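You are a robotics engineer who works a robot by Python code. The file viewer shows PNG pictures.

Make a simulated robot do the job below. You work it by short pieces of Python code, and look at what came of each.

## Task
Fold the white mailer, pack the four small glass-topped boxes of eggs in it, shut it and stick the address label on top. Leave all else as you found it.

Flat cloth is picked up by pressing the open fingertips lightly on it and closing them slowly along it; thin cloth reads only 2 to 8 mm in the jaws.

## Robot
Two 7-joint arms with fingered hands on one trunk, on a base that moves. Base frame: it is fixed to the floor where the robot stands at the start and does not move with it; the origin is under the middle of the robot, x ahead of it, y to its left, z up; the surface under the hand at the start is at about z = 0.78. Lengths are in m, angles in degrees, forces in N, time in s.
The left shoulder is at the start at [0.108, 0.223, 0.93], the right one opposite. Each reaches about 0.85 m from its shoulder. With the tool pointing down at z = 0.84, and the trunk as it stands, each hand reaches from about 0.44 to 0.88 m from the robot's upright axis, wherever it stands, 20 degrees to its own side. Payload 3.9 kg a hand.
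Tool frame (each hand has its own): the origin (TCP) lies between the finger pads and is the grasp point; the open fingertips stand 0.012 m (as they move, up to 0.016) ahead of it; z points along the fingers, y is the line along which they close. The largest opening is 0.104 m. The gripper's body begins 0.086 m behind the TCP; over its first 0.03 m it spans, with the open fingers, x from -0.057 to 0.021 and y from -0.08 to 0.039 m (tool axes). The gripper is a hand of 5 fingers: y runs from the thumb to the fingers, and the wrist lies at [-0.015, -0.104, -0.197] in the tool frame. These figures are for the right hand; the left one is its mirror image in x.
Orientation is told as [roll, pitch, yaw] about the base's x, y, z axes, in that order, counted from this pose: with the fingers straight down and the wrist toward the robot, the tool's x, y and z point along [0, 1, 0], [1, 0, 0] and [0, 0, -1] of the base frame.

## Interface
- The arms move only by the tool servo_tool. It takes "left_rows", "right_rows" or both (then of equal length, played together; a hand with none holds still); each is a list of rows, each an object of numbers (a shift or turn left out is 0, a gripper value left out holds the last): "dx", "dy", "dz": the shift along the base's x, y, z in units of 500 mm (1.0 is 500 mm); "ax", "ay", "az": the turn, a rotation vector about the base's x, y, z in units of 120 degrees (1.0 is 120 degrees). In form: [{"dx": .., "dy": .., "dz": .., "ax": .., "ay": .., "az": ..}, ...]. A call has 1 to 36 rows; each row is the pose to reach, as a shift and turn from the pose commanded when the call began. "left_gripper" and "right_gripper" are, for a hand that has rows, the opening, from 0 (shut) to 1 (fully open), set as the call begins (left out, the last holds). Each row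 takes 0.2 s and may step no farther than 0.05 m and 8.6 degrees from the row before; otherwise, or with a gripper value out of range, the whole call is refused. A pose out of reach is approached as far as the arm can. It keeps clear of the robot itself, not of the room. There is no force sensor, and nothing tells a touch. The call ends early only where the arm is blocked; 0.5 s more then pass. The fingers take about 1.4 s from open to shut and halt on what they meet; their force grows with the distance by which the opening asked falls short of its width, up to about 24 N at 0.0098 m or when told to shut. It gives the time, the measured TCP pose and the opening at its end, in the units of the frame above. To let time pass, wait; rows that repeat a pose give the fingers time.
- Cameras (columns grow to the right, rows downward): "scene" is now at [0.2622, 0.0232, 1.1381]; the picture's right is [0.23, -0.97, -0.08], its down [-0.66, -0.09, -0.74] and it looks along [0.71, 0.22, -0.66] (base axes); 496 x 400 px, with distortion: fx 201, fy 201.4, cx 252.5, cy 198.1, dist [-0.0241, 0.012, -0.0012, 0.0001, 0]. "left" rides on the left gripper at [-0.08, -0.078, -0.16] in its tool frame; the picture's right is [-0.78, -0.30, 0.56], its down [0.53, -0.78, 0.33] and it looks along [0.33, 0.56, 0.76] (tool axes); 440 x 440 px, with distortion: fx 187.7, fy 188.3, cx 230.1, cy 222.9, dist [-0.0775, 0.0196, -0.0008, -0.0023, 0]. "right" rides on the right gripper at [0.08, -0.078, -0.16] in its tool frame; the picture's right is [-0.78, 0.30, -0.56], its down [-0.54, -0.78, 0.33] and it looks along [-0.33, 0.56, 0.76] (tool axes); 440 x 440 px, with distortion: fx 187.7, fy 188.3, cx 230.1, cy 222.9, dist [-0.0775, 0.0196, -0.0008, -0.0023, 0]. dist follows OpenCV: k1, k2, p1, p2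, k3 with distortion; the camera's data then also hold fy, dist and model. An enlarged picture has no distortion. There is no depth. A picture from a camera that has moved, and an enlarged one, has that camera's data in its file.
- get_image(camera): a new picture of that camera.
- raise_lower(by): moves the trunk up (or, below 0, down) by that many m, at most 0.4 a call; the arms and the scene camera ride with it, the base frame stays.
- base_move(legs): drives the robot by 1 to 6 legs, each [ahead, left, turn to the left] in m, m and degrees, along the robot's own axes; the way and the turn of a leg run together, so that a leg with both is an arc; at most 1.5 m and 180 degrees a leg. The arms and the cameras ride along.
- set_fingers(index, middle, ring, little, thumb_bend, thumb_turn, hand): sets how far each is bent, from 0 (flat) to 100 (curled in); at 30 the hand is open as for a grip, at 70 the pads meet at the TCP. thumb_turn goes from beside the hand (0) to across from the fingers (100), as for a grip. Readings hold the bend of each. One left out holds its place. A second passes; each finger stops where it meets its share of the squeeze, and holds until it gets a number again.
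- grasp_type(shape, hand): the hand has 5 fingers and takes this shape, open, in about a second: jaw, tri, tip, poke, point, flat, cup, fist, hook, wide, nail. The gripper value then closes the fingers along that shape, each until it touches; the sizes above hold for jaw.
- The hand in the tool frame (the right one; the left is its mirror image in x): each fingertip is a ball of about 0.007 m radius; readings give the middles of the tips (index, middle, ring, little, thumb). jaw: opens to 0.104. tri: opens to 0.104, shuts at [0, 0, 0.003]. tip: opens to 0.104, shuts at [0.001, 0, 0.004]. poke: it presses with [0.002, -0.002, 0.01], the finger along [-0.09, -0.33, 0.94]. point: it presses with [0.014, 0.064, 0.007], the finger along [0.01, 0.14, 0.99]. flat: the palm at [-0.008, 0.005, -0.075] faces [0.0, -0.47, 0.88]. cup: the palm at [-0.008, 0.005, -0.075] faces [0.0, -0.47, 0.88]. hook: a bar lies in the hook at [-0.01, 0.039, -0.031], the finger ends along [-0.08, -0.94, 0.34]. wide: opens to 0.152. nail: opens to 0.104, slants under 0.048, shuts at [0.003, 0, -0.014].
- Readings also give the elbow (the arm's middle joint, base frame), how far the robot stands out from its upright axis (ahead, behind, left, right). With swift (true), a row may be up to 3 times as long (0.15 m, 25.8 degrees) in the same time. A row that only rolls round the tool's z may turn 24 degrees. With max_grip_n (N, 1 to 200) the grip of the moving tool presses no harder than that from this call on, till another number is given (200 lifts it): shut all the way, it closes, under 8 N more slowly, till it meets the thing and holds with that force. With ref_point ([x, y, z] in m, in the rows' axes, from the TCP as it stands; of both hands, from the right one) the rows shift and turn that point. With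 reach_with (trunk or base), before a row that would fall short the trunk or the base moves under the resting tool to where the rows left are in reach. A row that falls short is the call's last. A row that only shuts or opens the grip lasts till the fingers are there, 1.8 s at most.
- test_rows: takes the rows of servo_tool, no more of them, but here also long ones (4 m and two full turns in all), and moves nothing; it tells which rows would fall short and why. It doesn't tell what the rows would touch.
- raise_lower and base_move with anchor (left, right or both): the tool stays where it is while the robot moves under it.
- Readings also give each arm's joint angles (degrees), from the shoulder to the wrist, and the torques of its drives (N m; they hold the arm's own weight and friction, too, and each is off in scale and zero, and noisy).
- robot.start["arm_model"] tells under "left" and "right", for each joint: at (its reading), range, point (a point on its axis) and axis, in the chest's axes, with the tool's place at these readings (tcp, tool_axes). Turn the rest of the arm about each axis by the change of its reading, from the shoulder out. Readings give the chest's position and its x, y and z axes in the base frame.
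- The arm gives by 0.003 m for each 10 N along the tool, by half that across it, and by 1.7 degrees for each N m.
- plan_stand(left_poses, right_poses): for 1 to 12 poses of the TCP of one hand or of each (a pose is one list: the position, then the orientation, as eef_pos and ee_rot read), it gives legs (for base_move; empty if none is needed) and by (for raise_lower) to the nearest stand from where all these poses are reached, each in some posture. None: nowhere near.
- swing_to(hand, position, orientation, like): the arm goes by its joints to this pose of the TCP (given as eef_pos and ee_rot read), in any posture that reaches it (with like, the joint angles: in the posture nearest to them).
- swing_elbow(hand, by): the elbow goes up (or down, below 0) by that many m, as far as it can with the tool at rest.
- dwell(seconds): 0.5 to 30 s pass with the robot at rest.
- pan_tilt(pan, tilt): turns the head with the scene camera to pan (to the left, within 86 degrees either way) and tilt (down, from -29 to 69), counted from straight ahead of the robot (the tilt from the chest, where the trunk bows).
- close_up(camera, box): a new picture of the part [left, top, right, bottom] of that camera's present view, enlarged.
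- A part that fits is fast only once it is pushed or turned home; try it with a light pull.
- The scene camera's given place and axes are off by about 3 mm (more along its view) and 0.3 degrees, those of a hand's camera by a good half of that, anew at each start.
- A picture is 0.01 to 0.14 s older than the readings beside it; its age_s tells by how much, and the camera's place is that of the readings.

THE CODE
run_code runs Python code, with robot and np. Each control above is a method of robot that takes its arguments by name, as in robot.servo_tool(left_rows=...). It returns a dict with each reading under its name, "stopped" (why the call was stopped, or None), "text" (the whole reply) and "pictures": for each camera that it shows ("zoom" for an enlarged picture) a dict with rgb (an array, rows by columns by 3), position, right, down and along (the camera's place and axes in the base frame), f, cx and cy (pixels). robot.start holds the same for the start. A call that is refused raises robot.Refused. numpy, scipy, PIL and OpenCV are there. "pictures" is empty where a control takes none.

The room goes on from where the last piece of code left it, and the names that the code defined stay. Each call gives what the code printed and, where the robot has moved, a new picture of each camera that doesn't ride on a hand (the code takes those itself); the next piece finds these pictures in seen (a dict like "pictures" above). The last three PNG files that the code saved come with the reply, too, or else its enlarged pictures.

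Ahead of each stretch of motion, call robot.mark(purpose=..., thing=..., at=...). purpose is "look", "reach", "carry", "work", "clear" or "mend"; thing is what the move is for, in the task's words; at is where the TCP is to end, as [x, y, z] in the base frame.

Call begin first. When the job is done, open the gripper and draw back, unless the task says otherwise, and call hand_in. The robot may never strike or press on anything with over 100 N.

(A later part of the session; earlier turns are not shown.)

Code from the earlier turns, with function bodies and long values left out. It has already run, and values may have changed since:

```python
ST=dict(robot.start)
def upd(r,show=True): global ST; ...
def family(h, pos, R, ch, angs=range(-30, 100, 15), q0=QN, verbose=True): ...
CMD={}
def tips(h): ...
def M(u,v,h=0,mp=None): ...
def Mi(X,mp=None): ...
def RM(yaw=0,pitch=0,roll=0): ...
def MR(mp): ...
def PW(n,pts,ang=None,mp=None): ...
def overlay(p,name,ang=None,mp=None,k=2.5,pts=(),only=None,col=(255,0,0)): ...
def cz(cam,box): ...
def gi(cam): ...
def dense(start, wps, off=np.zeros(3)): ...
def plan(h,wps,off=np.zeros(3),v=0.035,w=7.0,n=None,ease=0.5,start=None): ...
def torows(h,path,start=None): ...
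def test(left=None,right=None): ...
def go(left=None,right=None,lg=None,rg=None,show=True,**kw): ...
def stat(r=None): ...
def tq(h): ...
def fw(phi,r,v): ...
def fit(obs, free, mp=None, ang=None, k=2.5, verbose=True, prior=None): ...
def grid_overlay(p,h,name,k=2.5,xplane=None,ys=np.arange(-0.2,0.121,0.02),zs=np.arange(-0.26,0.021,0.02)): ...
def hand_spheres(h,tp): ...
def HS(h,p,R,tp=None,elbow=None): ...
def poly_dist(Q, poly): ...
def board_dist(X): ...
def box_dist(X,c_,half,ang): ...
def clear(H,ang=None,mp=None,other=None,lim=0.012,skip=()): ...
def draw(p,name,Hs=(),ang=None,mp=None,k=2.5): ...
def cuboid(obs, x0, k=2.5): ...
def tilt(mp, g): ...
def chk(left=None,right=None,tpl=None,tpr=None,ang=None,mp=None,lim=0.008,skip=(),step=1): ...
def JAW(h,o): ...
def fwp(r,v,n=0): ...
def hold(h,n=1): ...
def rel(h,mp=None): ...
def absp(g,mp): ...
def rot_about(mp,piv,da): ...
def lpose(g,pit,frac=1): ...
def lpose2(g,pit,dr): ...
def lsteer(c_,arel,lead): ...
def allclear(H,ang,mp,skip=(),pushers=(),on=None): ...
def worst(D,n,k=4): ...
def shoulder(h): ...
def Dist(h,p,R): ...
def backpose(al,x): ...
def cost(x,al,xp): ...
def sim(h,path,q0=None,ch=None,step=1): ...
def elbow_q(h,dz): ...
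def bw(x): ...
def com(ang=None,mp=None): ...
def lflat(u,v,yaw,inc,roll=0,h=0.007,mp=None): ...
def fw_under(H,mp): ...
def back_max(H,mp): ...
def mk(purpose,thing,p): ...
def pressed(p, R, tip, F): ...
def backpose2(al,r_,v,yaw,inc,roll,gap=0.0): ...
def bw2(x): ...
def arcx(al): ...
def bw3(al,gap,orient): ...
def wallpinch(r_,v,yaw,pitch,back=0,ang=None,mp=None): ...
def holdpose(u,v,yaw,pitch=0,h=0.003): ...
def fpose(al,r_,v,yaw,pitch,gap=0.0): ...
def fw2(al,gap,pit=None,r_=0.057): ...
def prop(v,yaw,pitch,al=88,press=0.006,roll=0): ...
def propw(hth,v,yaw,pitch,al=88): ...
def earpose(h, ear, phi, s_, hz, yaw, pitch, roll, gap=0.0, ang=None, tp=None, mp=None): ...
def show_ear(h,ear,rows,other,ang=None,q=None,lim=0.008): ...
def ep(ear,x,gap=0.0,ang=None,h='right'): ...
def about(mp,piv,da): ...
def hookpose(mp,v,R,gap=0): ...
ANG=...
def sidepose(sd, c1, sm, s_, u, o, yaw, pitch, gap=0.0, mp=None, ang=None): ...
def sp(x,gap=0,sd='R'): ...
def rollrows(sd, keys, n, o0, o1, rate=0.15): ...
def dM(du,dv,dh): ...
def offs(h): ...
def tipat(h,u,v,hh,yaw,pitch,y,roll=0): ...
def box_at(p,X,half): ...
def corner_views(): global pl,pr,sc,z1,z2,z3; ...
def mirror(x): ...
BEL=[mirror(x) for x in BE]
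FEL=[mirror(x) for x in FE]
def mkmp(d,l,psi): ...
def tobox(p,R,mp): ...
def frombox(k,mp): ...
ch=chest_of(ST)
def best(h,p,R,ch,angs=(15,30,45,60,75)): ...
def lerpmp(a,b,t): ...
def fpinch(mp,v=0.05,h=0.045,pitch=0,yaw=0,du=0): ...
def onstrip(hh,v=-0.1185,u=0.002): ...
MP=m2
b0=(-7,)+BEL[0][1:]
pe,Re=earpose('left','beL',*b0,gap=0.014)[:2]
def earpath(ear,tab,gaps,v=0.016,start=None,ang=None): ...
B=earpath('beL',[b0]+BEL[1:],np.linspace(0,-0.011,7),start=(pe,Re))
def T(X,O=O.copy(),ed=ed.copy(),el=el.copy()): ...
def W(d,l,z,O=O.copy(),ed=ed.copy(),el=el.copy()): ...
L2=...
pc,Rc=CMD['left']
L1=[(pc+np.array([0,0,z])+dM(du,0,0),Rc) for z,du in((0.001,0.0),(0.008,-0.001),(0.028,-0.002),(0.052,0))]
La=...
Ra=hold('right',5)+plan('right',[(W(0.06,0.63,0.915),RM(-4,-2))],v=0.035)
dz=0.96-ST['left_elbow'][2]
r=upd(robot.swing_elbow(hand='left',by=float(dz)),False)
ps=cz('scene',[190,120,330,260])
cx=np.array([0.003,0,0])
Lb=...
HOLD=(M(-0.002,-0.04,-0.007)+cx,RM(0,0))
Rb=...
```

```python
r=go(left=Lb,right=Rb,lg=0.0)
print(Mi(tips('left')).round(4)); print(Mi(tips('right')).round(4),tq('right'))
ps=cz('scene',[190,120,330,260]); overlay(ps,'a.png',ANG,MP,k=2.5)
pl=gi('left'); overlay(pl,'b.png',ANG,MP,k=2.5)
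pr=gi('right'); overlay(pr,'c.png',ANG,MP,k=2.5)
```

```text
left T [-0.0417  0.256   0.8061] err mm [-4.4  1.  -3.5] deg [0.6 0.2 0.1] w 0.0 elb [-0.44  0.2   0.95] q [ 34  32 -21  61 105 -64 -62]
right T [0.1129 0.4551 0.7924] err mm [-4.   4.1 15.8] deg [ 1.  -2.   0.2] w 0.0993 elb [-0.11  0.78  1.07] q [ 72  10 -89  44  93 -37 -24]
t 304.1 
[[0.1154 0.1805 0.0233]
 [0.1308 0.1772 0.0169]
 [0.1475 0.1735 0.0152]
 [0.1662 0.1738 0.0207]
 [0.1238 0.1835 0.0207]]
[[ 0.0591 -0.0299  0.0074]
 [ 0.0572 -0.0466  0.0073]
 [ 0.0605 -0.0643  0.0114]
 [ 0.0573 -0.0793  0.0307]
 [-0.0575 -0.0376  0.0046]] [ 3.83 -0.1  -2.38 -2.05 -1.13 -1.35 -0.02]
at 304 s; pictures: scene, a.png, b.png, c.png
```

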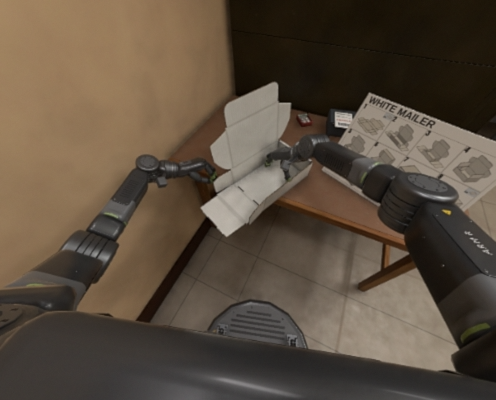

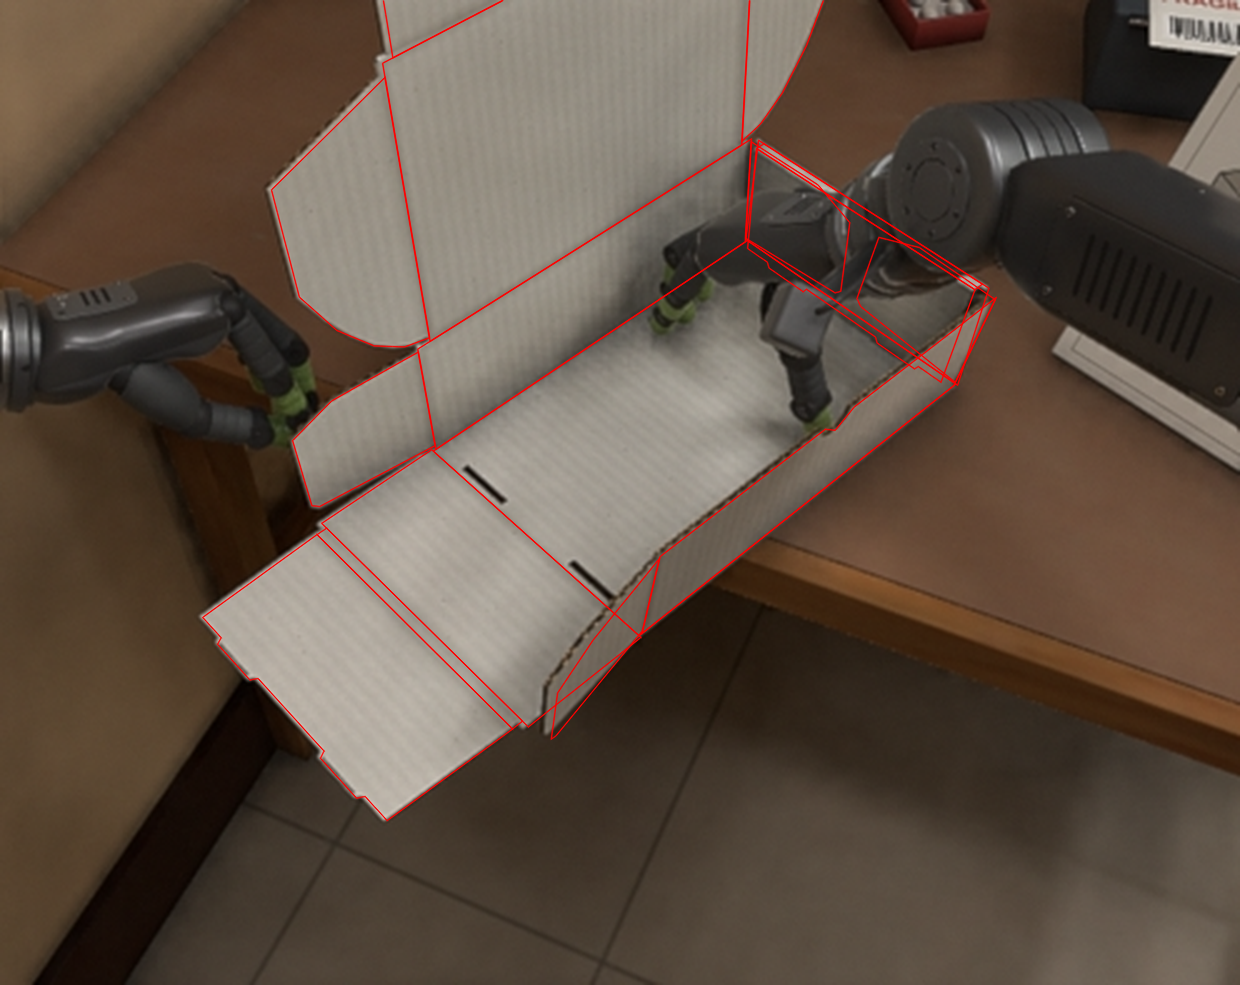

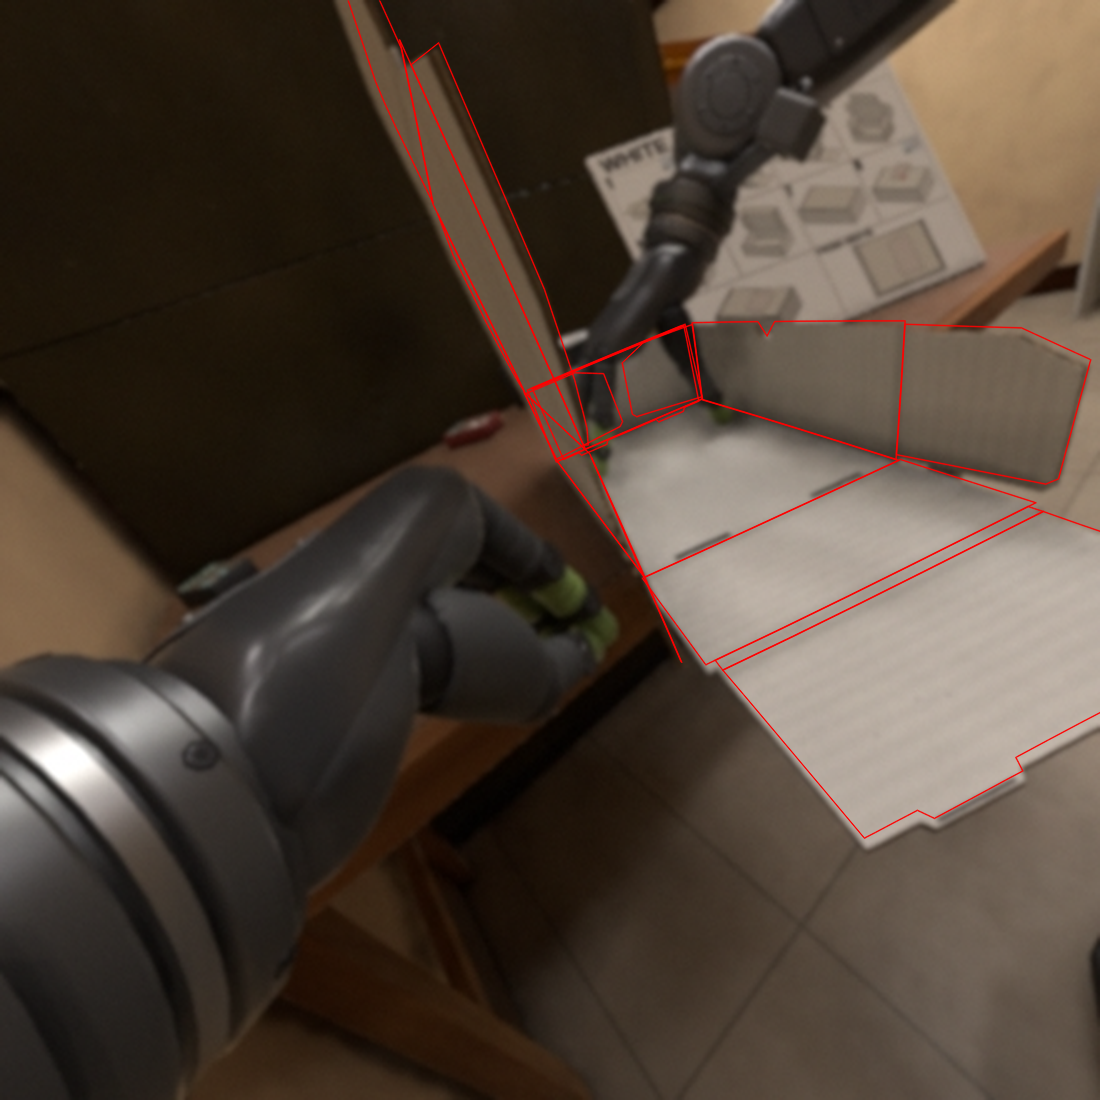

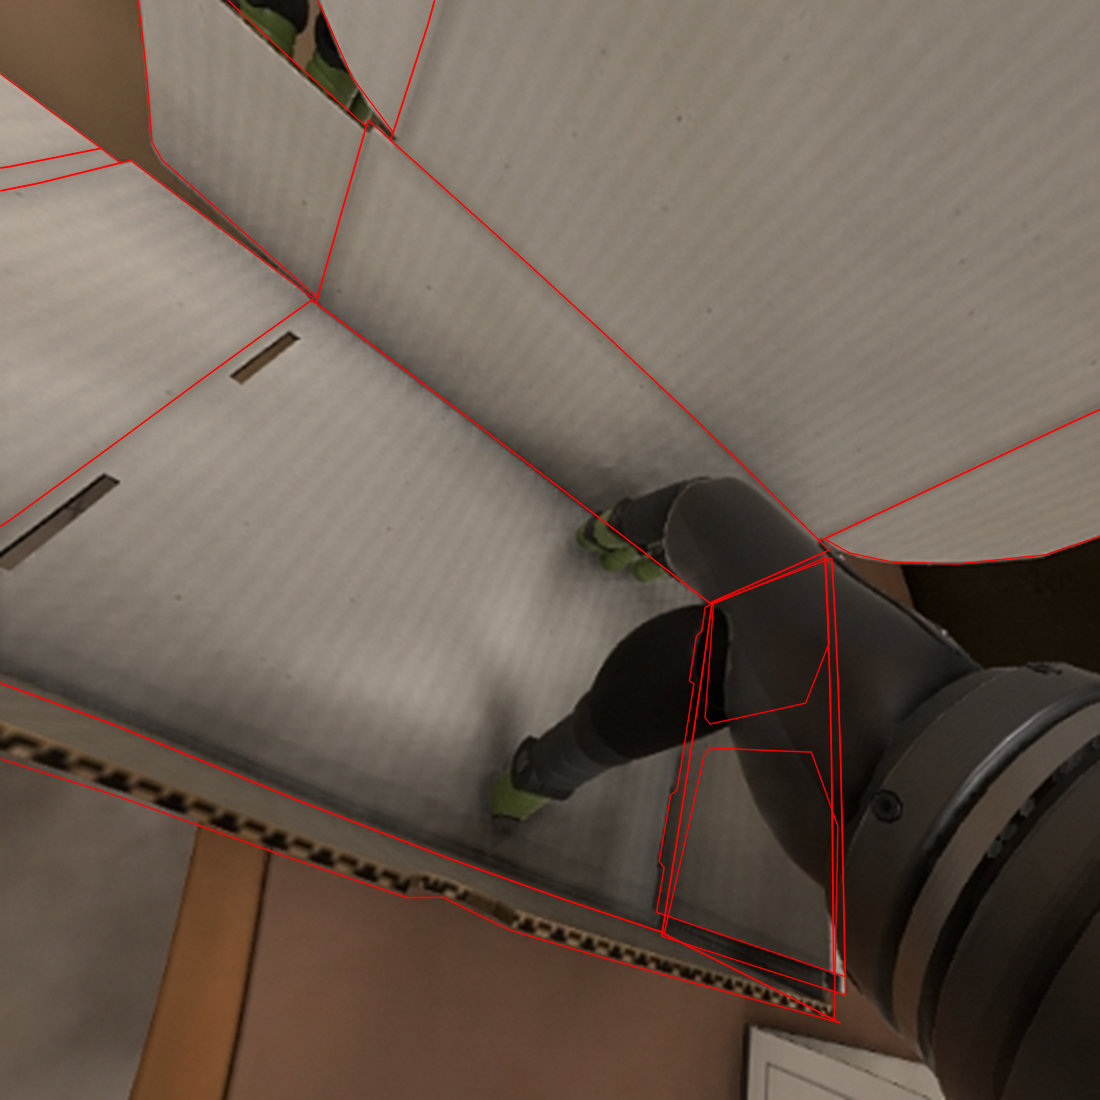

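```python
ANG.update(front=86,back=87)
sag=np.array([0.003,0,0.003])
def ekeys(ear,tab,gaps,ang=None): 
    o=[]
    for x,g in zip(tab,gaps):
        p_,R_=earpose('left',ear,*x,gap=g,ang=ang)[:2]; o.append((p_+sag,R_))
    return o
KB=ekeys('beL',[b0]+BEL[1:],[0,-0.001,-0.002,-0.004,-0.006,-0.009,-0.011])
B1=plan('left',KB[:4],v=0.016,w=5,ease=0.6)
chk(B1,None,tpl=JAW('left',0),lim=0.004,skip=('beL',))
mk('work','back left ear of the mailer',KB[-1][0])
r=go(left=B1)
ANG['beL']=80
ps=cz('scene',[190,120,330,260]); overlay(ps,'a.png',ANG,MP,k=2.5)
pr=gi('right'); overlay(pr,'c.png',ANG,MP,k=2.5)
```

```text
end q {'left': array([ 11.,  26., -18.,  99.,  52., -33., -23.]), 'right': array([ 71.,   5., -86.,  33.,  96., -40., -32.])}
left T [-0.0502  0.3428  0.806 ] err mm [-3.3  3.6 -2.6] deg [0.2 0.3 0. ] w 0.0 elb [-0.53  0.24  0.9 ] q [ 11  30 -22 101  50 -30 -17]
right T [0.1153 0.4545 0.7903] err mm [-1.5  4.  13.7] deg [ 1.1 -2.1 -0.1] w 0.0999 elb [-0.11  0.78  1.07] q [ 72   9 -89  43  93 -37 -24]
t 306.6
at 307 s; pictures: scene, a.png, c.png
```

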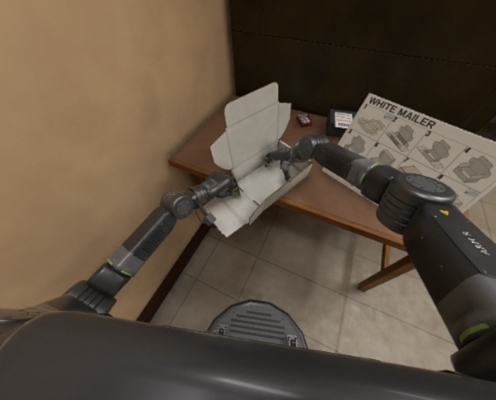

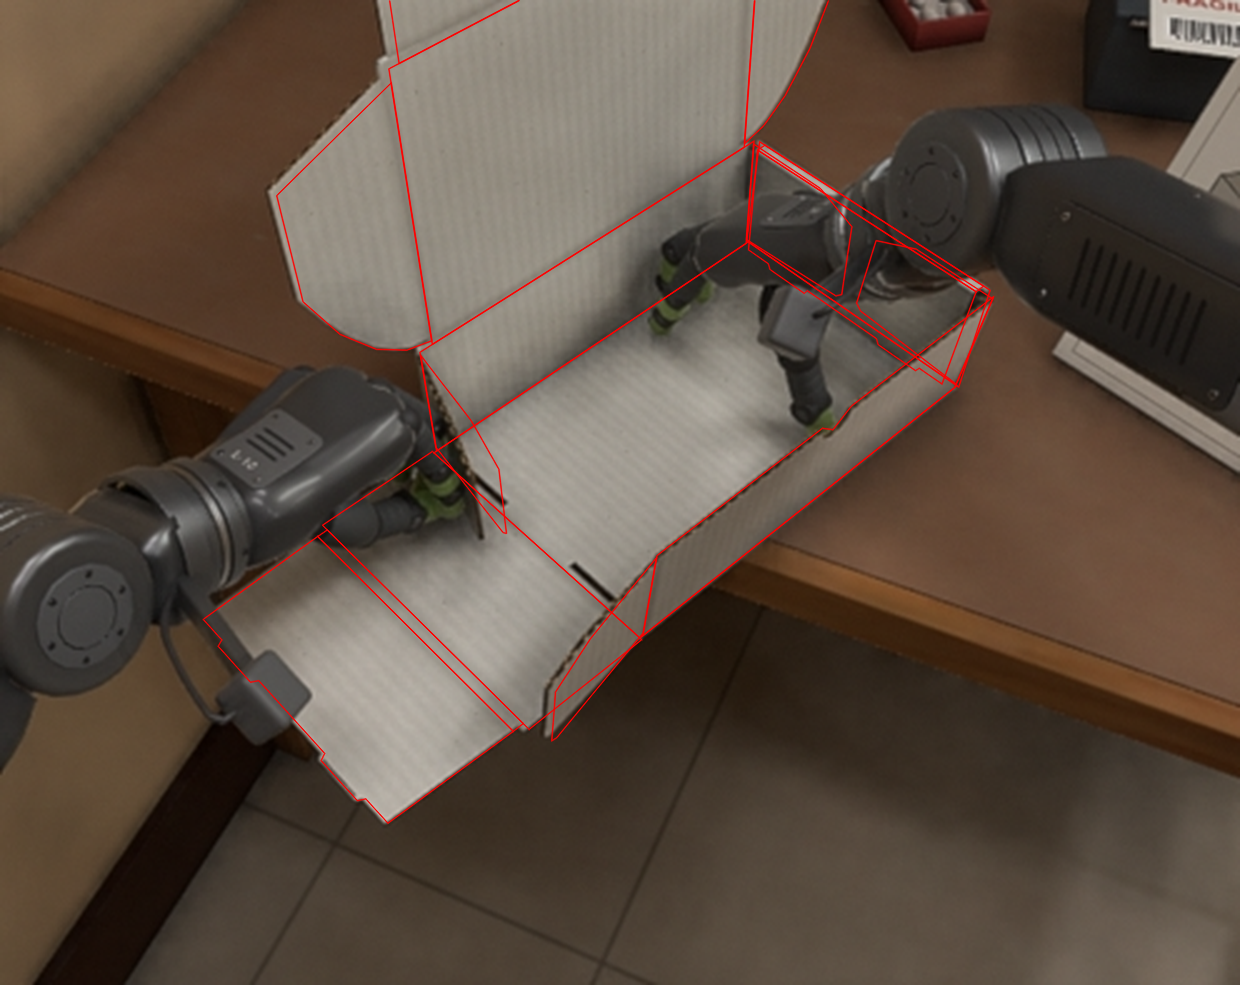

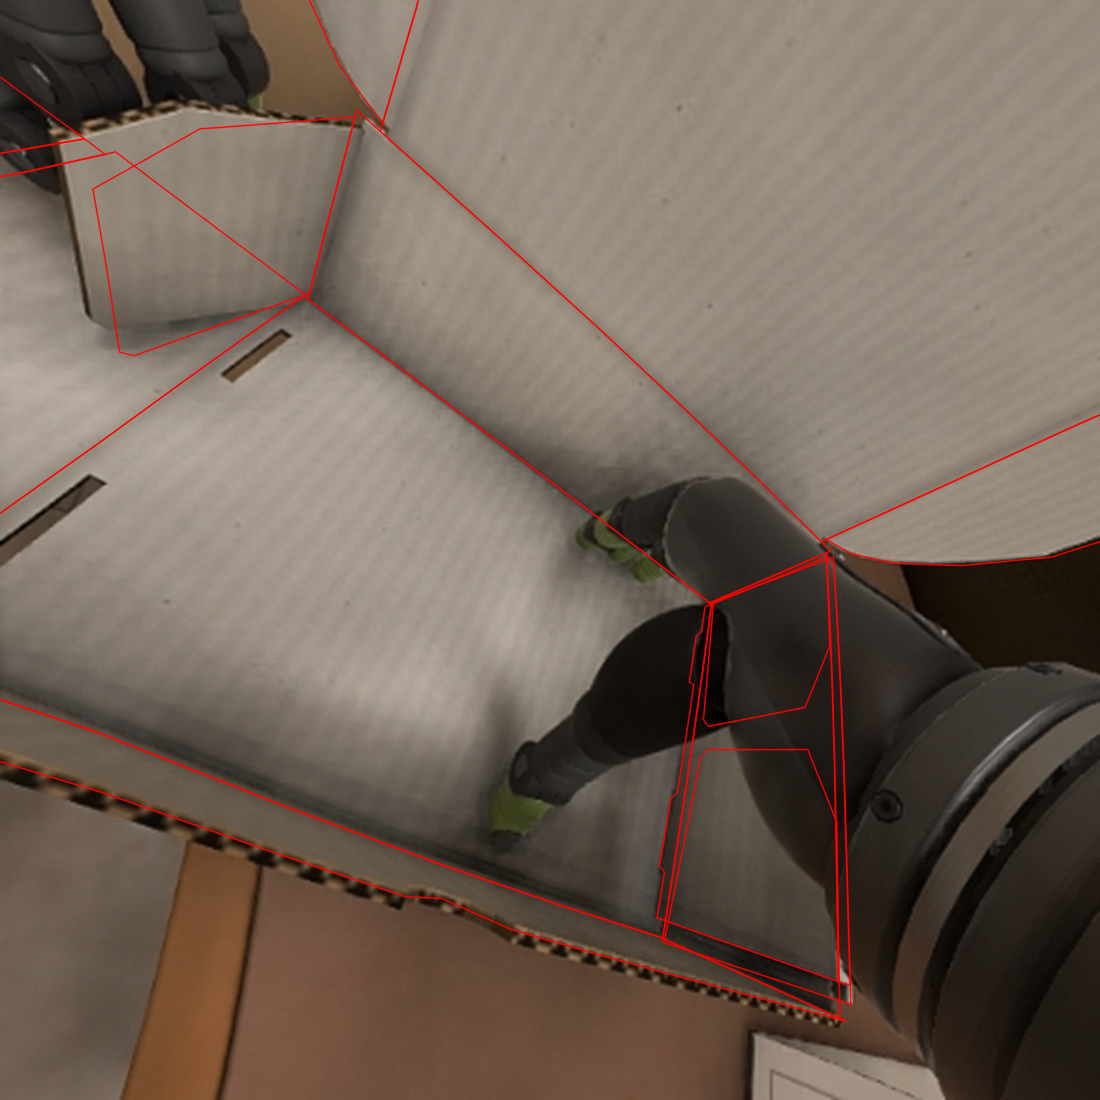

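```python
KB=ekeys('beL',BEL[4:],[-0.011,-0.014,-0.016])
B2=plan('left',KB,v=0.016,w=5,ease=0.6)
chk(B2,None,tpl=JAW('left',0),lim=0.004,skip=('beL',))
r=go(left=B2)
print(Mi(tips('left')).round(4))
ANG['beL']=155
ps=cz('scene',[190,120,330,260]); overlay(ps,'a.png',ANG,MP,k=2.5)
pr=gi('right'); overlay(pr,'c.png',ANG,MP,k=2.5)
```

```text
5 {'L': {'back:little': 3, 'back:littleT': 3}}
6 {'L': {'back:little': 0, 'back:littleT': 0, 'lid:little': 3}}
end q {'left': array([ 14.,  -8., -12.,  92., -15., -41.,  -4.]), 'right': array([ 71.,   6., -87.,  34.,  96., -40., -31.])}
left T [0.0271 0.373  0.8022] err mm [-2.5  0.4 -4.4] deg [-0.1  0.   0.5] w 0.0 elb [-0.45  0.38  0.87] q [ 16   0 -21  92 -18 -44  11]
right T [0.1168 0.4522 0.7907] err mm [ 0.6  5.7 14.1] deg [ 1.4 -2.4 -0.1] w 0.1018 elb [-0.11  0.78  1.07] q [ 72   9 -89  42  93 -36 -24]
t 308.7 
[[0.0396 0.0671 0.0156]
 [0.0537 0.0761 0.0184]
 [0.067  0.0849 0.0255]
 [0.0716 0.0959 0.0398]
 [0.0437 0.0753 0.0175]]
at 309 s; pictures: scene, a.png, c.png
```

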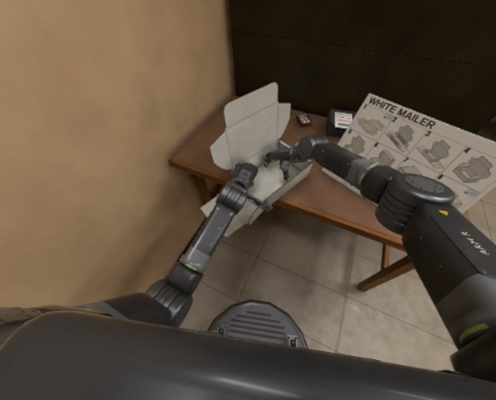

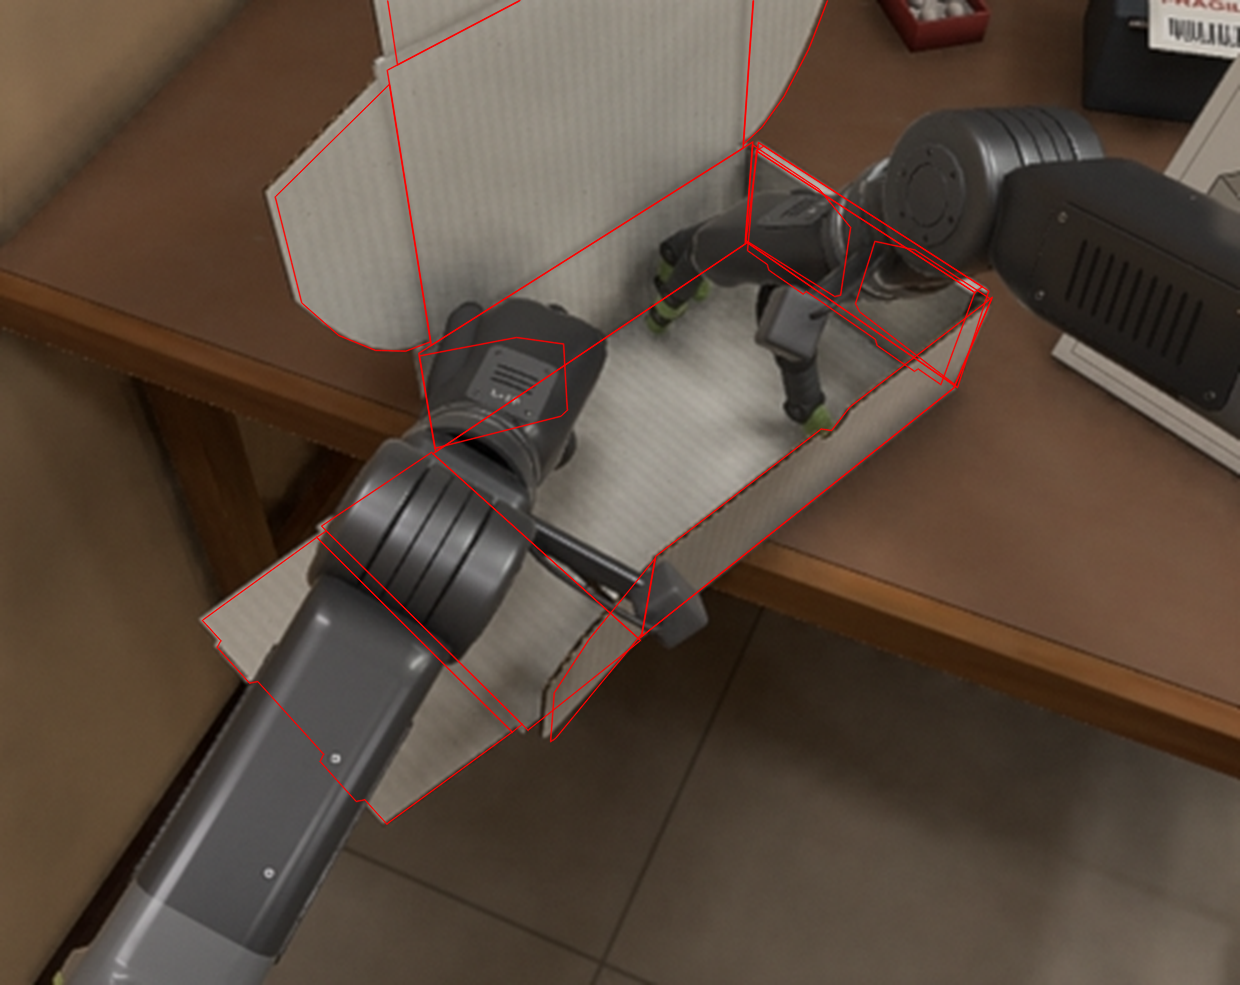

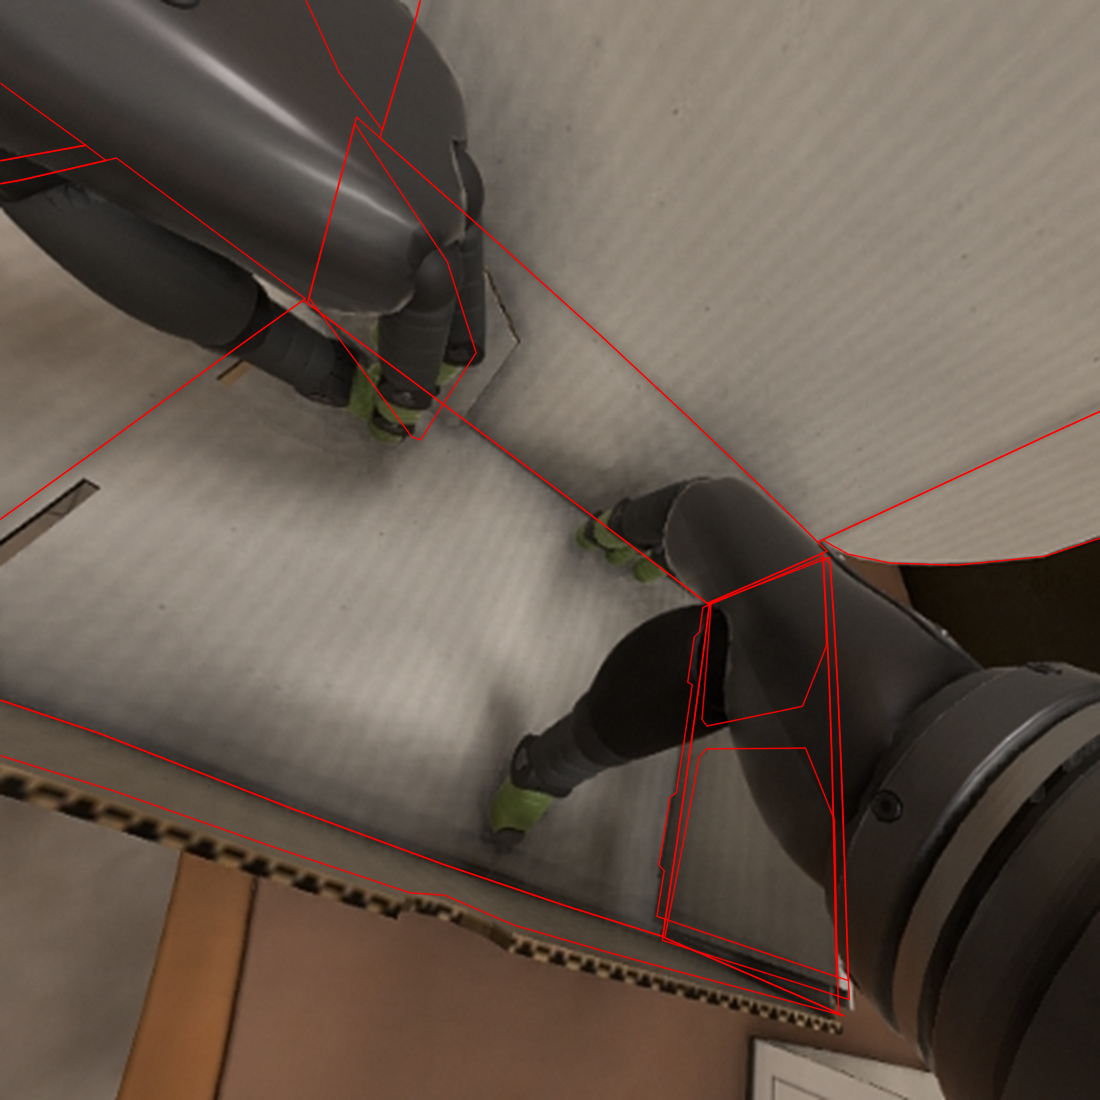

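```python
KBr=ekeys('beL',[BEL[5],BEL[4],BEL[3]],[-0.010,-0.006,0.002])
f0=(-6,)+FEL[0][1:]
KF0=ekeys('feL',[f0],[0.014])[0]; print(Mi(KF0[0]))
La=hold('left',6)+plan('left',KBr,v=0.016,w=5,ease=0.6)
Lb=plan('left',[(M(-0.01,0.215,0.035),RM(-70,-33,-1)),(M(-0.085,0.238,0.036),RM(-56,-34,2)),(M(-0.135,0.225,0.032),KF0[1]),KF0],v=0.03,w=6,start=La[-1],ease=0.7)
print(len(La),len(Lb))
chk(Lb,None,tpl=JAW('left',0),ang={**ANG,'beL':92},lim=0.009); sim('left',La+Lb,step=5)
```

```text
[-0.1452  0.1789  0.029 ]
14 10
8 {'L': {'feL:ring': 7}}
9 {'L': {'feL:ring': 9, 'feL:little': 8}}
end q {'left': array([-28., -23., -27., 114., -69., -29.,  36.]), 'right': array([ 71.,   5., -87.,  34.,  96., -40., -31.])}
0 [ 17.   1. -21.  92. -16. -44.  10.] [-0.45  0.38  0.87] 
5 [ 17.   1. -21.  92. -16. -44.  10.] [-0.45  0.38  0.87] 
10 [ 12.  22. -25. 103.  15. -33.   6.] [-0.51  0.28  0.88] 
15 [  1.  31. -21. 113.  22. -29.   8.] [-0.58  0.25  0.9 ] 
20 [-32. -18. -18. 125. -34. -24.   7.] [-0.67  0.56  0.91] 
23 [-28. -23. -27. 114. -69. -29.  36.] [-0.63  0.58  0.91] 
min elbow l 0.191
at 309 s; pictures: none, as the robot has not moved
```

```python
tx=robot.test_rows(left_rows=torows('left',La+Lb))['text']; print(tx[:300])
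if tx.startswith('every row'):
    r=go(left=La,show=False)
    mk('reach','front left ear of the mailer',KF0[0])
    r=go(left=Lb)
    print(Mi(tips('left')).round(4))
    ANG['beL']=92; ANG['feL']=-6
    ps=cz('scene',[190,120,330,260]); overlay(ps,'a.png',ANG,MP,k=2.5)
    pr=gi('right'); overlay(pr,'c.png',ANG,MP,k=2.5)
```

```text
every row is in reach
left fingertips at the last pose, as now bent (base frame): [[0.236, 0.166, 0.807], [0.233, 0.183, 0.807], [0.23, 0.199, 0.812], [0.221, 0.211, 0.823], [0.23, 0.173, 0.808]]
left T [-0.1461  0.5017  0.8073] err mm [-2.5  4.  -5.3] deg [-0.3  0.5  0.4] w 0.0 elb [-0.53  0.34  0.86] q [  6  13 -63 114 -56 -78  67]
right T [0.116  0.4508 0.791 ] err mm [ 0.2  7.3 14.4] deg [ 1.5 -2.4 -0.1] w 0.1012 elb [-0.11  0.78  1.07] q [ 72   9 -89  42  93 -36 -24]
t 316.2 
[[-0.1449  0.1752  0.0223]
 [-0.1333  0.1875  0.0223]
 [-0.1222  0.2004  0.0266]
 [-0.1162  0.2138  0.0379]
 [-0.1429  0.1843  0.0223]]
at 316 s; pictures: scene, a.png, c.png
```

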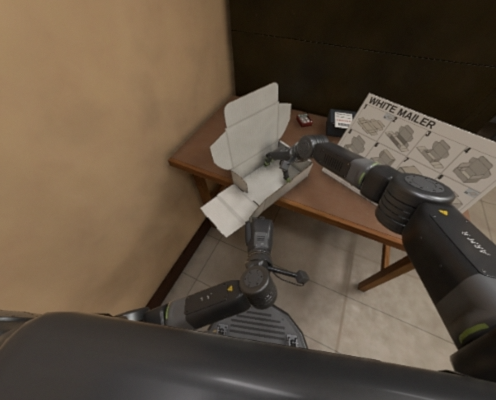

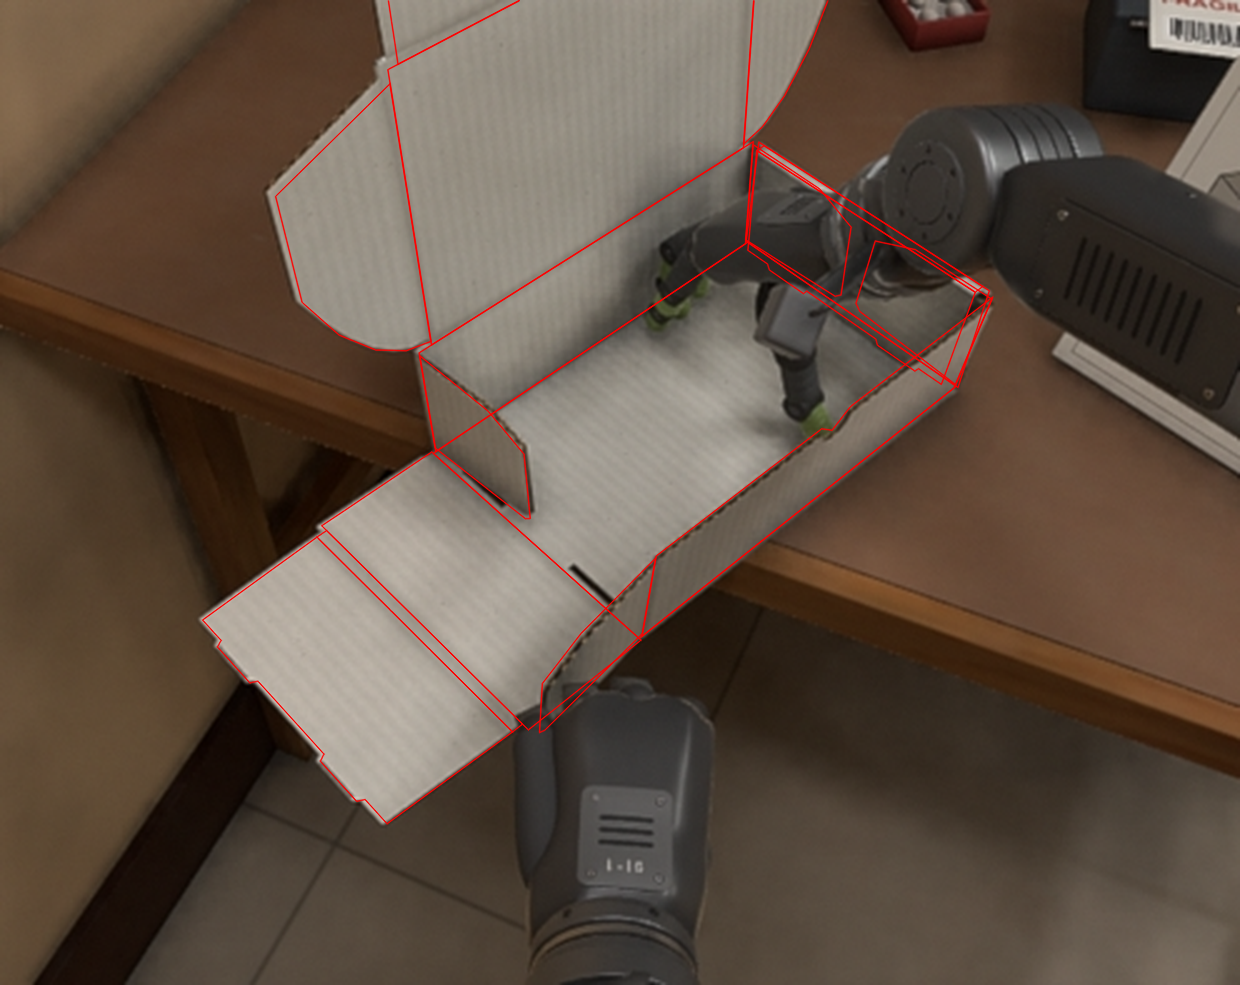

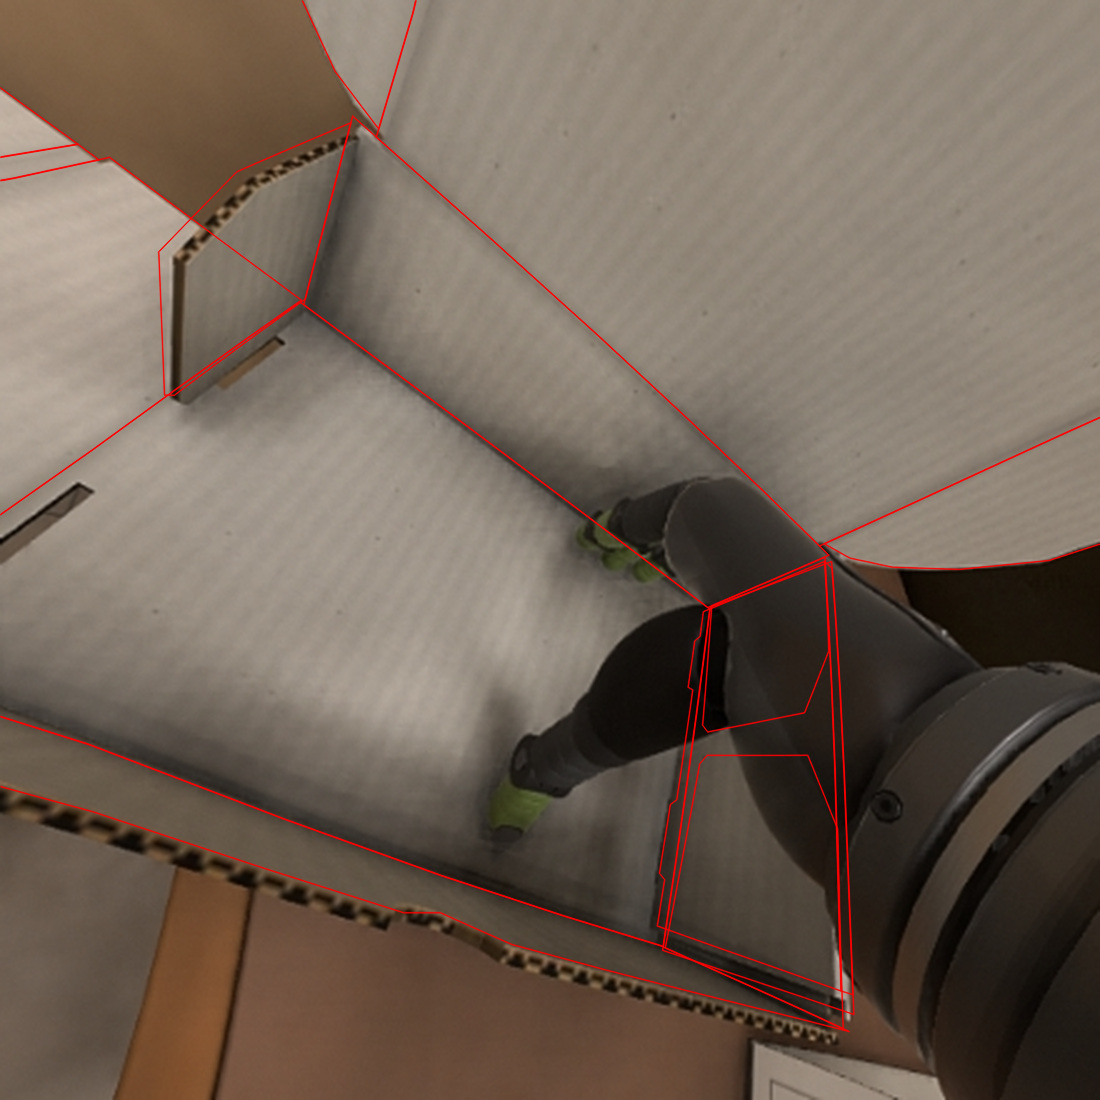

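```python
ANG['beL']=94
KF=ekeys('feL',[f0]+FEL[1:],[0,-0.002,-0.004,-0.007,-0.010,-0.012,-0.014])
F1=plan('left',KF[:4],v=0.016,w=5,ease=0.6)
F2=plan('left',KF[4:],v=0.016,w=5,ease=0.6,start=F1[-1])
chk(F1+F2,None,tpl=JAW('left',0),lim=0.004,skip=('feL',))
print(robot.test_rows(left_rows=torows('left',F1+F2))['text'][:30])
mk('work','front left ear of the mailer',KF[-1][0])
r=go(left=F1)
ANG['feL']=75
ps=cz('scene',[190,120,330,260]); overlay(ps,'a.png',ANG,MP,k=2.5)
pr=gi('right'); overlay(pr,'c.png',ANG,MP,k=2.5)
```

```text
11 {'L': {'beL:ring': -6, 'beL:ringT': 0}}
12 {'L': {'beL:ring': 1, 'beL:ringT': -2, 'beL:little': -8, 'beL:littleT': -7}}
13 {'L': {'beL:little': -1}}
end q {'left': array([ 67.,  35., -99.,  87.,  23.,  -3.,  60.]), 'right': array([ 71.,   5., -87.,  34.,  96., -40., -31.])}
every row is in reach
left fin
left T [-0.0733  0.3996  0.8073] err mm [-1.6  2.4 -4.3] deg [-0.1  0.2  0.4] w 0.0 elb [-0.51  0.19  0.94] q [ 22  40 -56 112 -20 -38  65]
right T [0.1156 0.4512 0.791 ] err mm [-0.3  7.  14.4] deg [ 1.4 -2.4 -0.1] w 0.1008 elb [-0.11  0.77  1.07] q [ 72   9 -89  43  93 -36 -24]
t 319.5
at 319 s; pictures: scene, a.png, c.png
```

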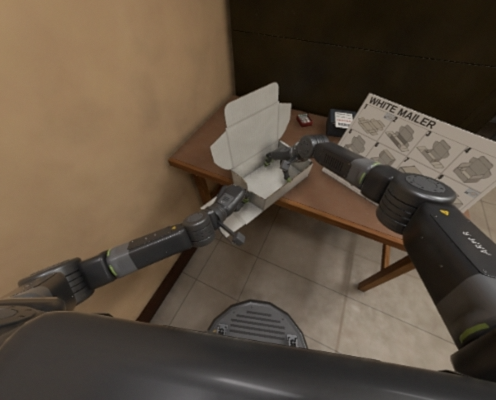

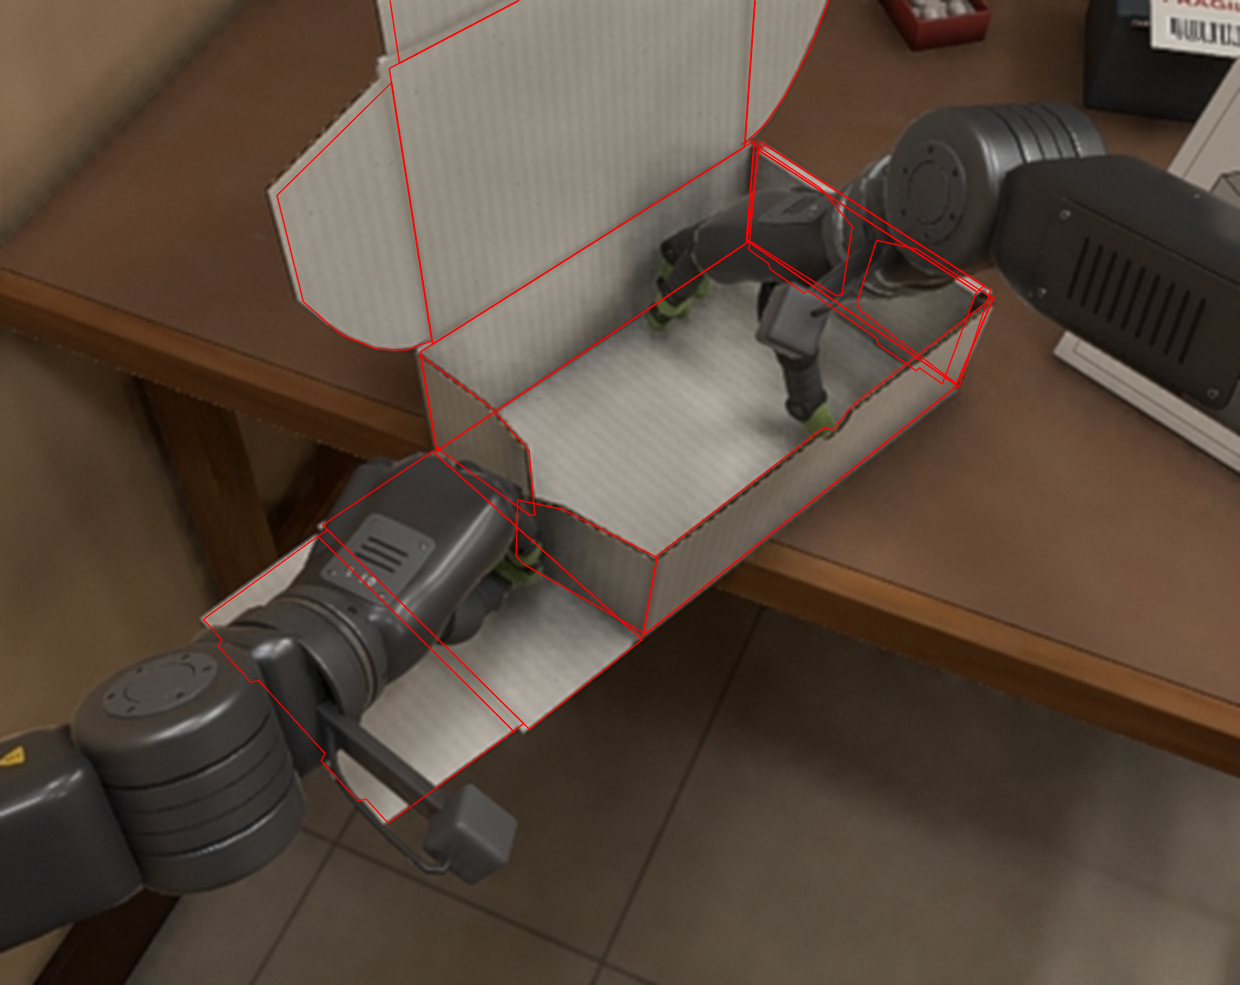

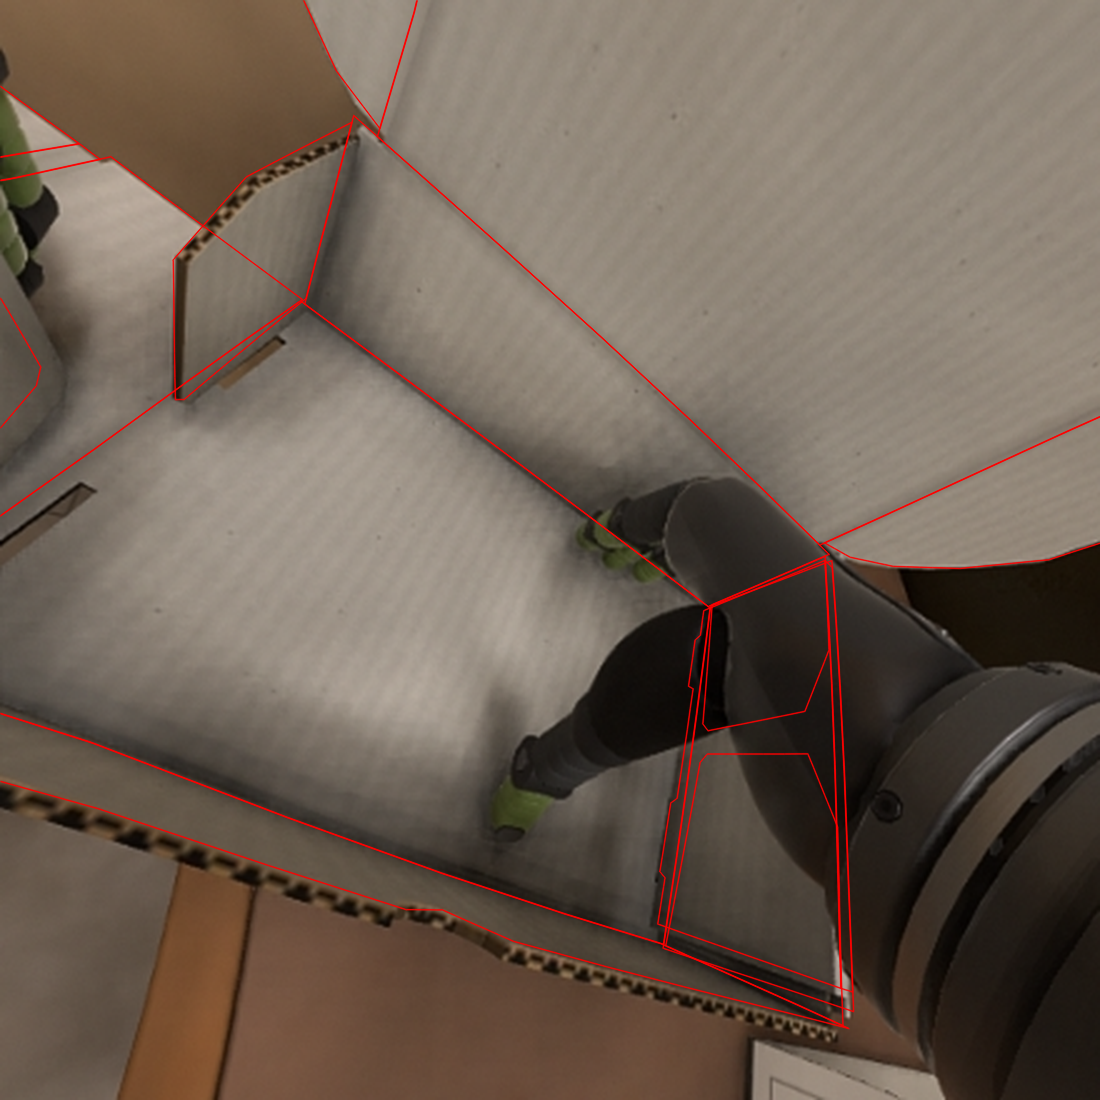

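```python
for s_,yw in((0.06,-80),(0.052,-72),(0.048,-66),(0.045,-60)):
    out=[]
    for phi,dy,pi_,ro in((95,0,-31,-3),(105,0,-31,-3),(118,-2,-30,-5),(130,-5,-28,-8),(145,-10,-27,-10),(160,-16,-26,-12)):
        p_,R_,an,con=earpose('left','feL',phi,s_,0.024,yw+dy,pi_,ro,gap=-0.008)
        c_=clear(HS('left',p_,R_,JAW('left',0)),an,MP,lim=0.02,skip=('feL','floor','outL'))
        out.append((phi,con,min([v for k,v in c_.items() if k.startswith('beL')]+[20]),min([v for k,v in c_.items() if k.startswith('front')]+[20])))
    print(s_,yw,out)
```

```text
0.06 -80 [(95, ('middle', np.float64(0.078), np.float64(0.056)), -1, 20), (105, ('index', np.float64(0.061), np.float64(0.055)), -8, 20), (118, ('index', np.float64(0.064), np.float64(0.055)), -5, 20), (130, ('index', np.float64(0.063), np.float64(0.031)), 2, 20), (145, ('index', np.float64(0.065), np.float64(0.032)), 12, 20), (160, ('indexT', np.float64(0.064), np.float64(0.022)), 14, 19)]
0.052 -72 [(95, ('index', np.float64(0.053), np.float64(0.056)), 3, 20), (105, ('index', np.float64(0.055), np.float64(0.056)), -4, 20), (118, ('index', np.float64(0.055), np.float64(0.032)), -7, 20), (130, ('index', np.float64(0.057), np.float64(0.032)), -1, 20), (145, ('index', np.float64(0.059), np.float64(0.032)), 8, 20), (160, ('indexT', np.float64(0.057), np.float64(0.023)), 18, 17)]
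0.048 -66 [(95, ('index', np.float64(0.05), np.float64(0.056)), 8, 20), (105, ('index', np.float64(0.052), np.float64(0.056)), 1, 20), (118, ('index', np.float64(0.052), np.float64(0.032)), 0, 20), (130, ('index', np.float64(0.054), np.float64(0.032)), -7, 20), (145, ('index', np.float64(0.056), np.float64(0.032)), 4, 20), (160, ('indexT', np.float64(0.054), np.float64(0.023)), 14, 16)]
0.045 -60 [(95, ('index', np.float64(0.048), np.float64(0.056)), 13, 20), (105, ('index', np.float64(0.05), np.float64(0.056)), 6, 20), (118, ('index', np.float64(0.05), np.float64(0.032)), 2, 20), (130, ('index', np.float64(0.052), np.float64(0.032)), -6, 20), (145, ('indexT', np.float64(0.05), np.float64(0.022)), 3, 18), (160, ('indexT', np.float64(0.052), np.float64(0.023)), 12, 12)]
at 319 s; pictures: none, as the robot has not moved
```

```python
FT=[(105,0.055,0.024,-74,-31,-3),(130,0.053,0.023,-78,-28,-8),(160,0.058,0.022,-88,-26,-12)]
KF=ekeys('feL',FT,[-0.009,-0.011,-0.013])
F2=plan('left',KF,v=0.016,w=5,ease=0.6)
r=go(left=F2)
ANG['feL']=160
ps=cz('scene',[190,120,330,260]); overlay(ps,'a.png',ANG,MP,k=2.5)
pr=gi('right'); overlay(pr,'c.png',ANG,MP,k=2.5)
```

```text
left T [-0.0079  0.4617  0.8059] err mm [-1.3  1.8 -2.7] deg [-0.   0.1  0.3] w 0.0 elb [-0.38  0.17  1.02] q [ 56  37 -85  92  24 -14  52]
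right T [0.1153 0.452  0.792 ] err mm [-0.8  6.4 15.4] deg [ 1.5 -2.4 -0.1] w 0.1009 elb [-0.11  0.78  1.07] q [ 72   9 -89  43  93 -36 -24]
t 321.7
at 322 s; pictures: scene, a.png, c.png
```

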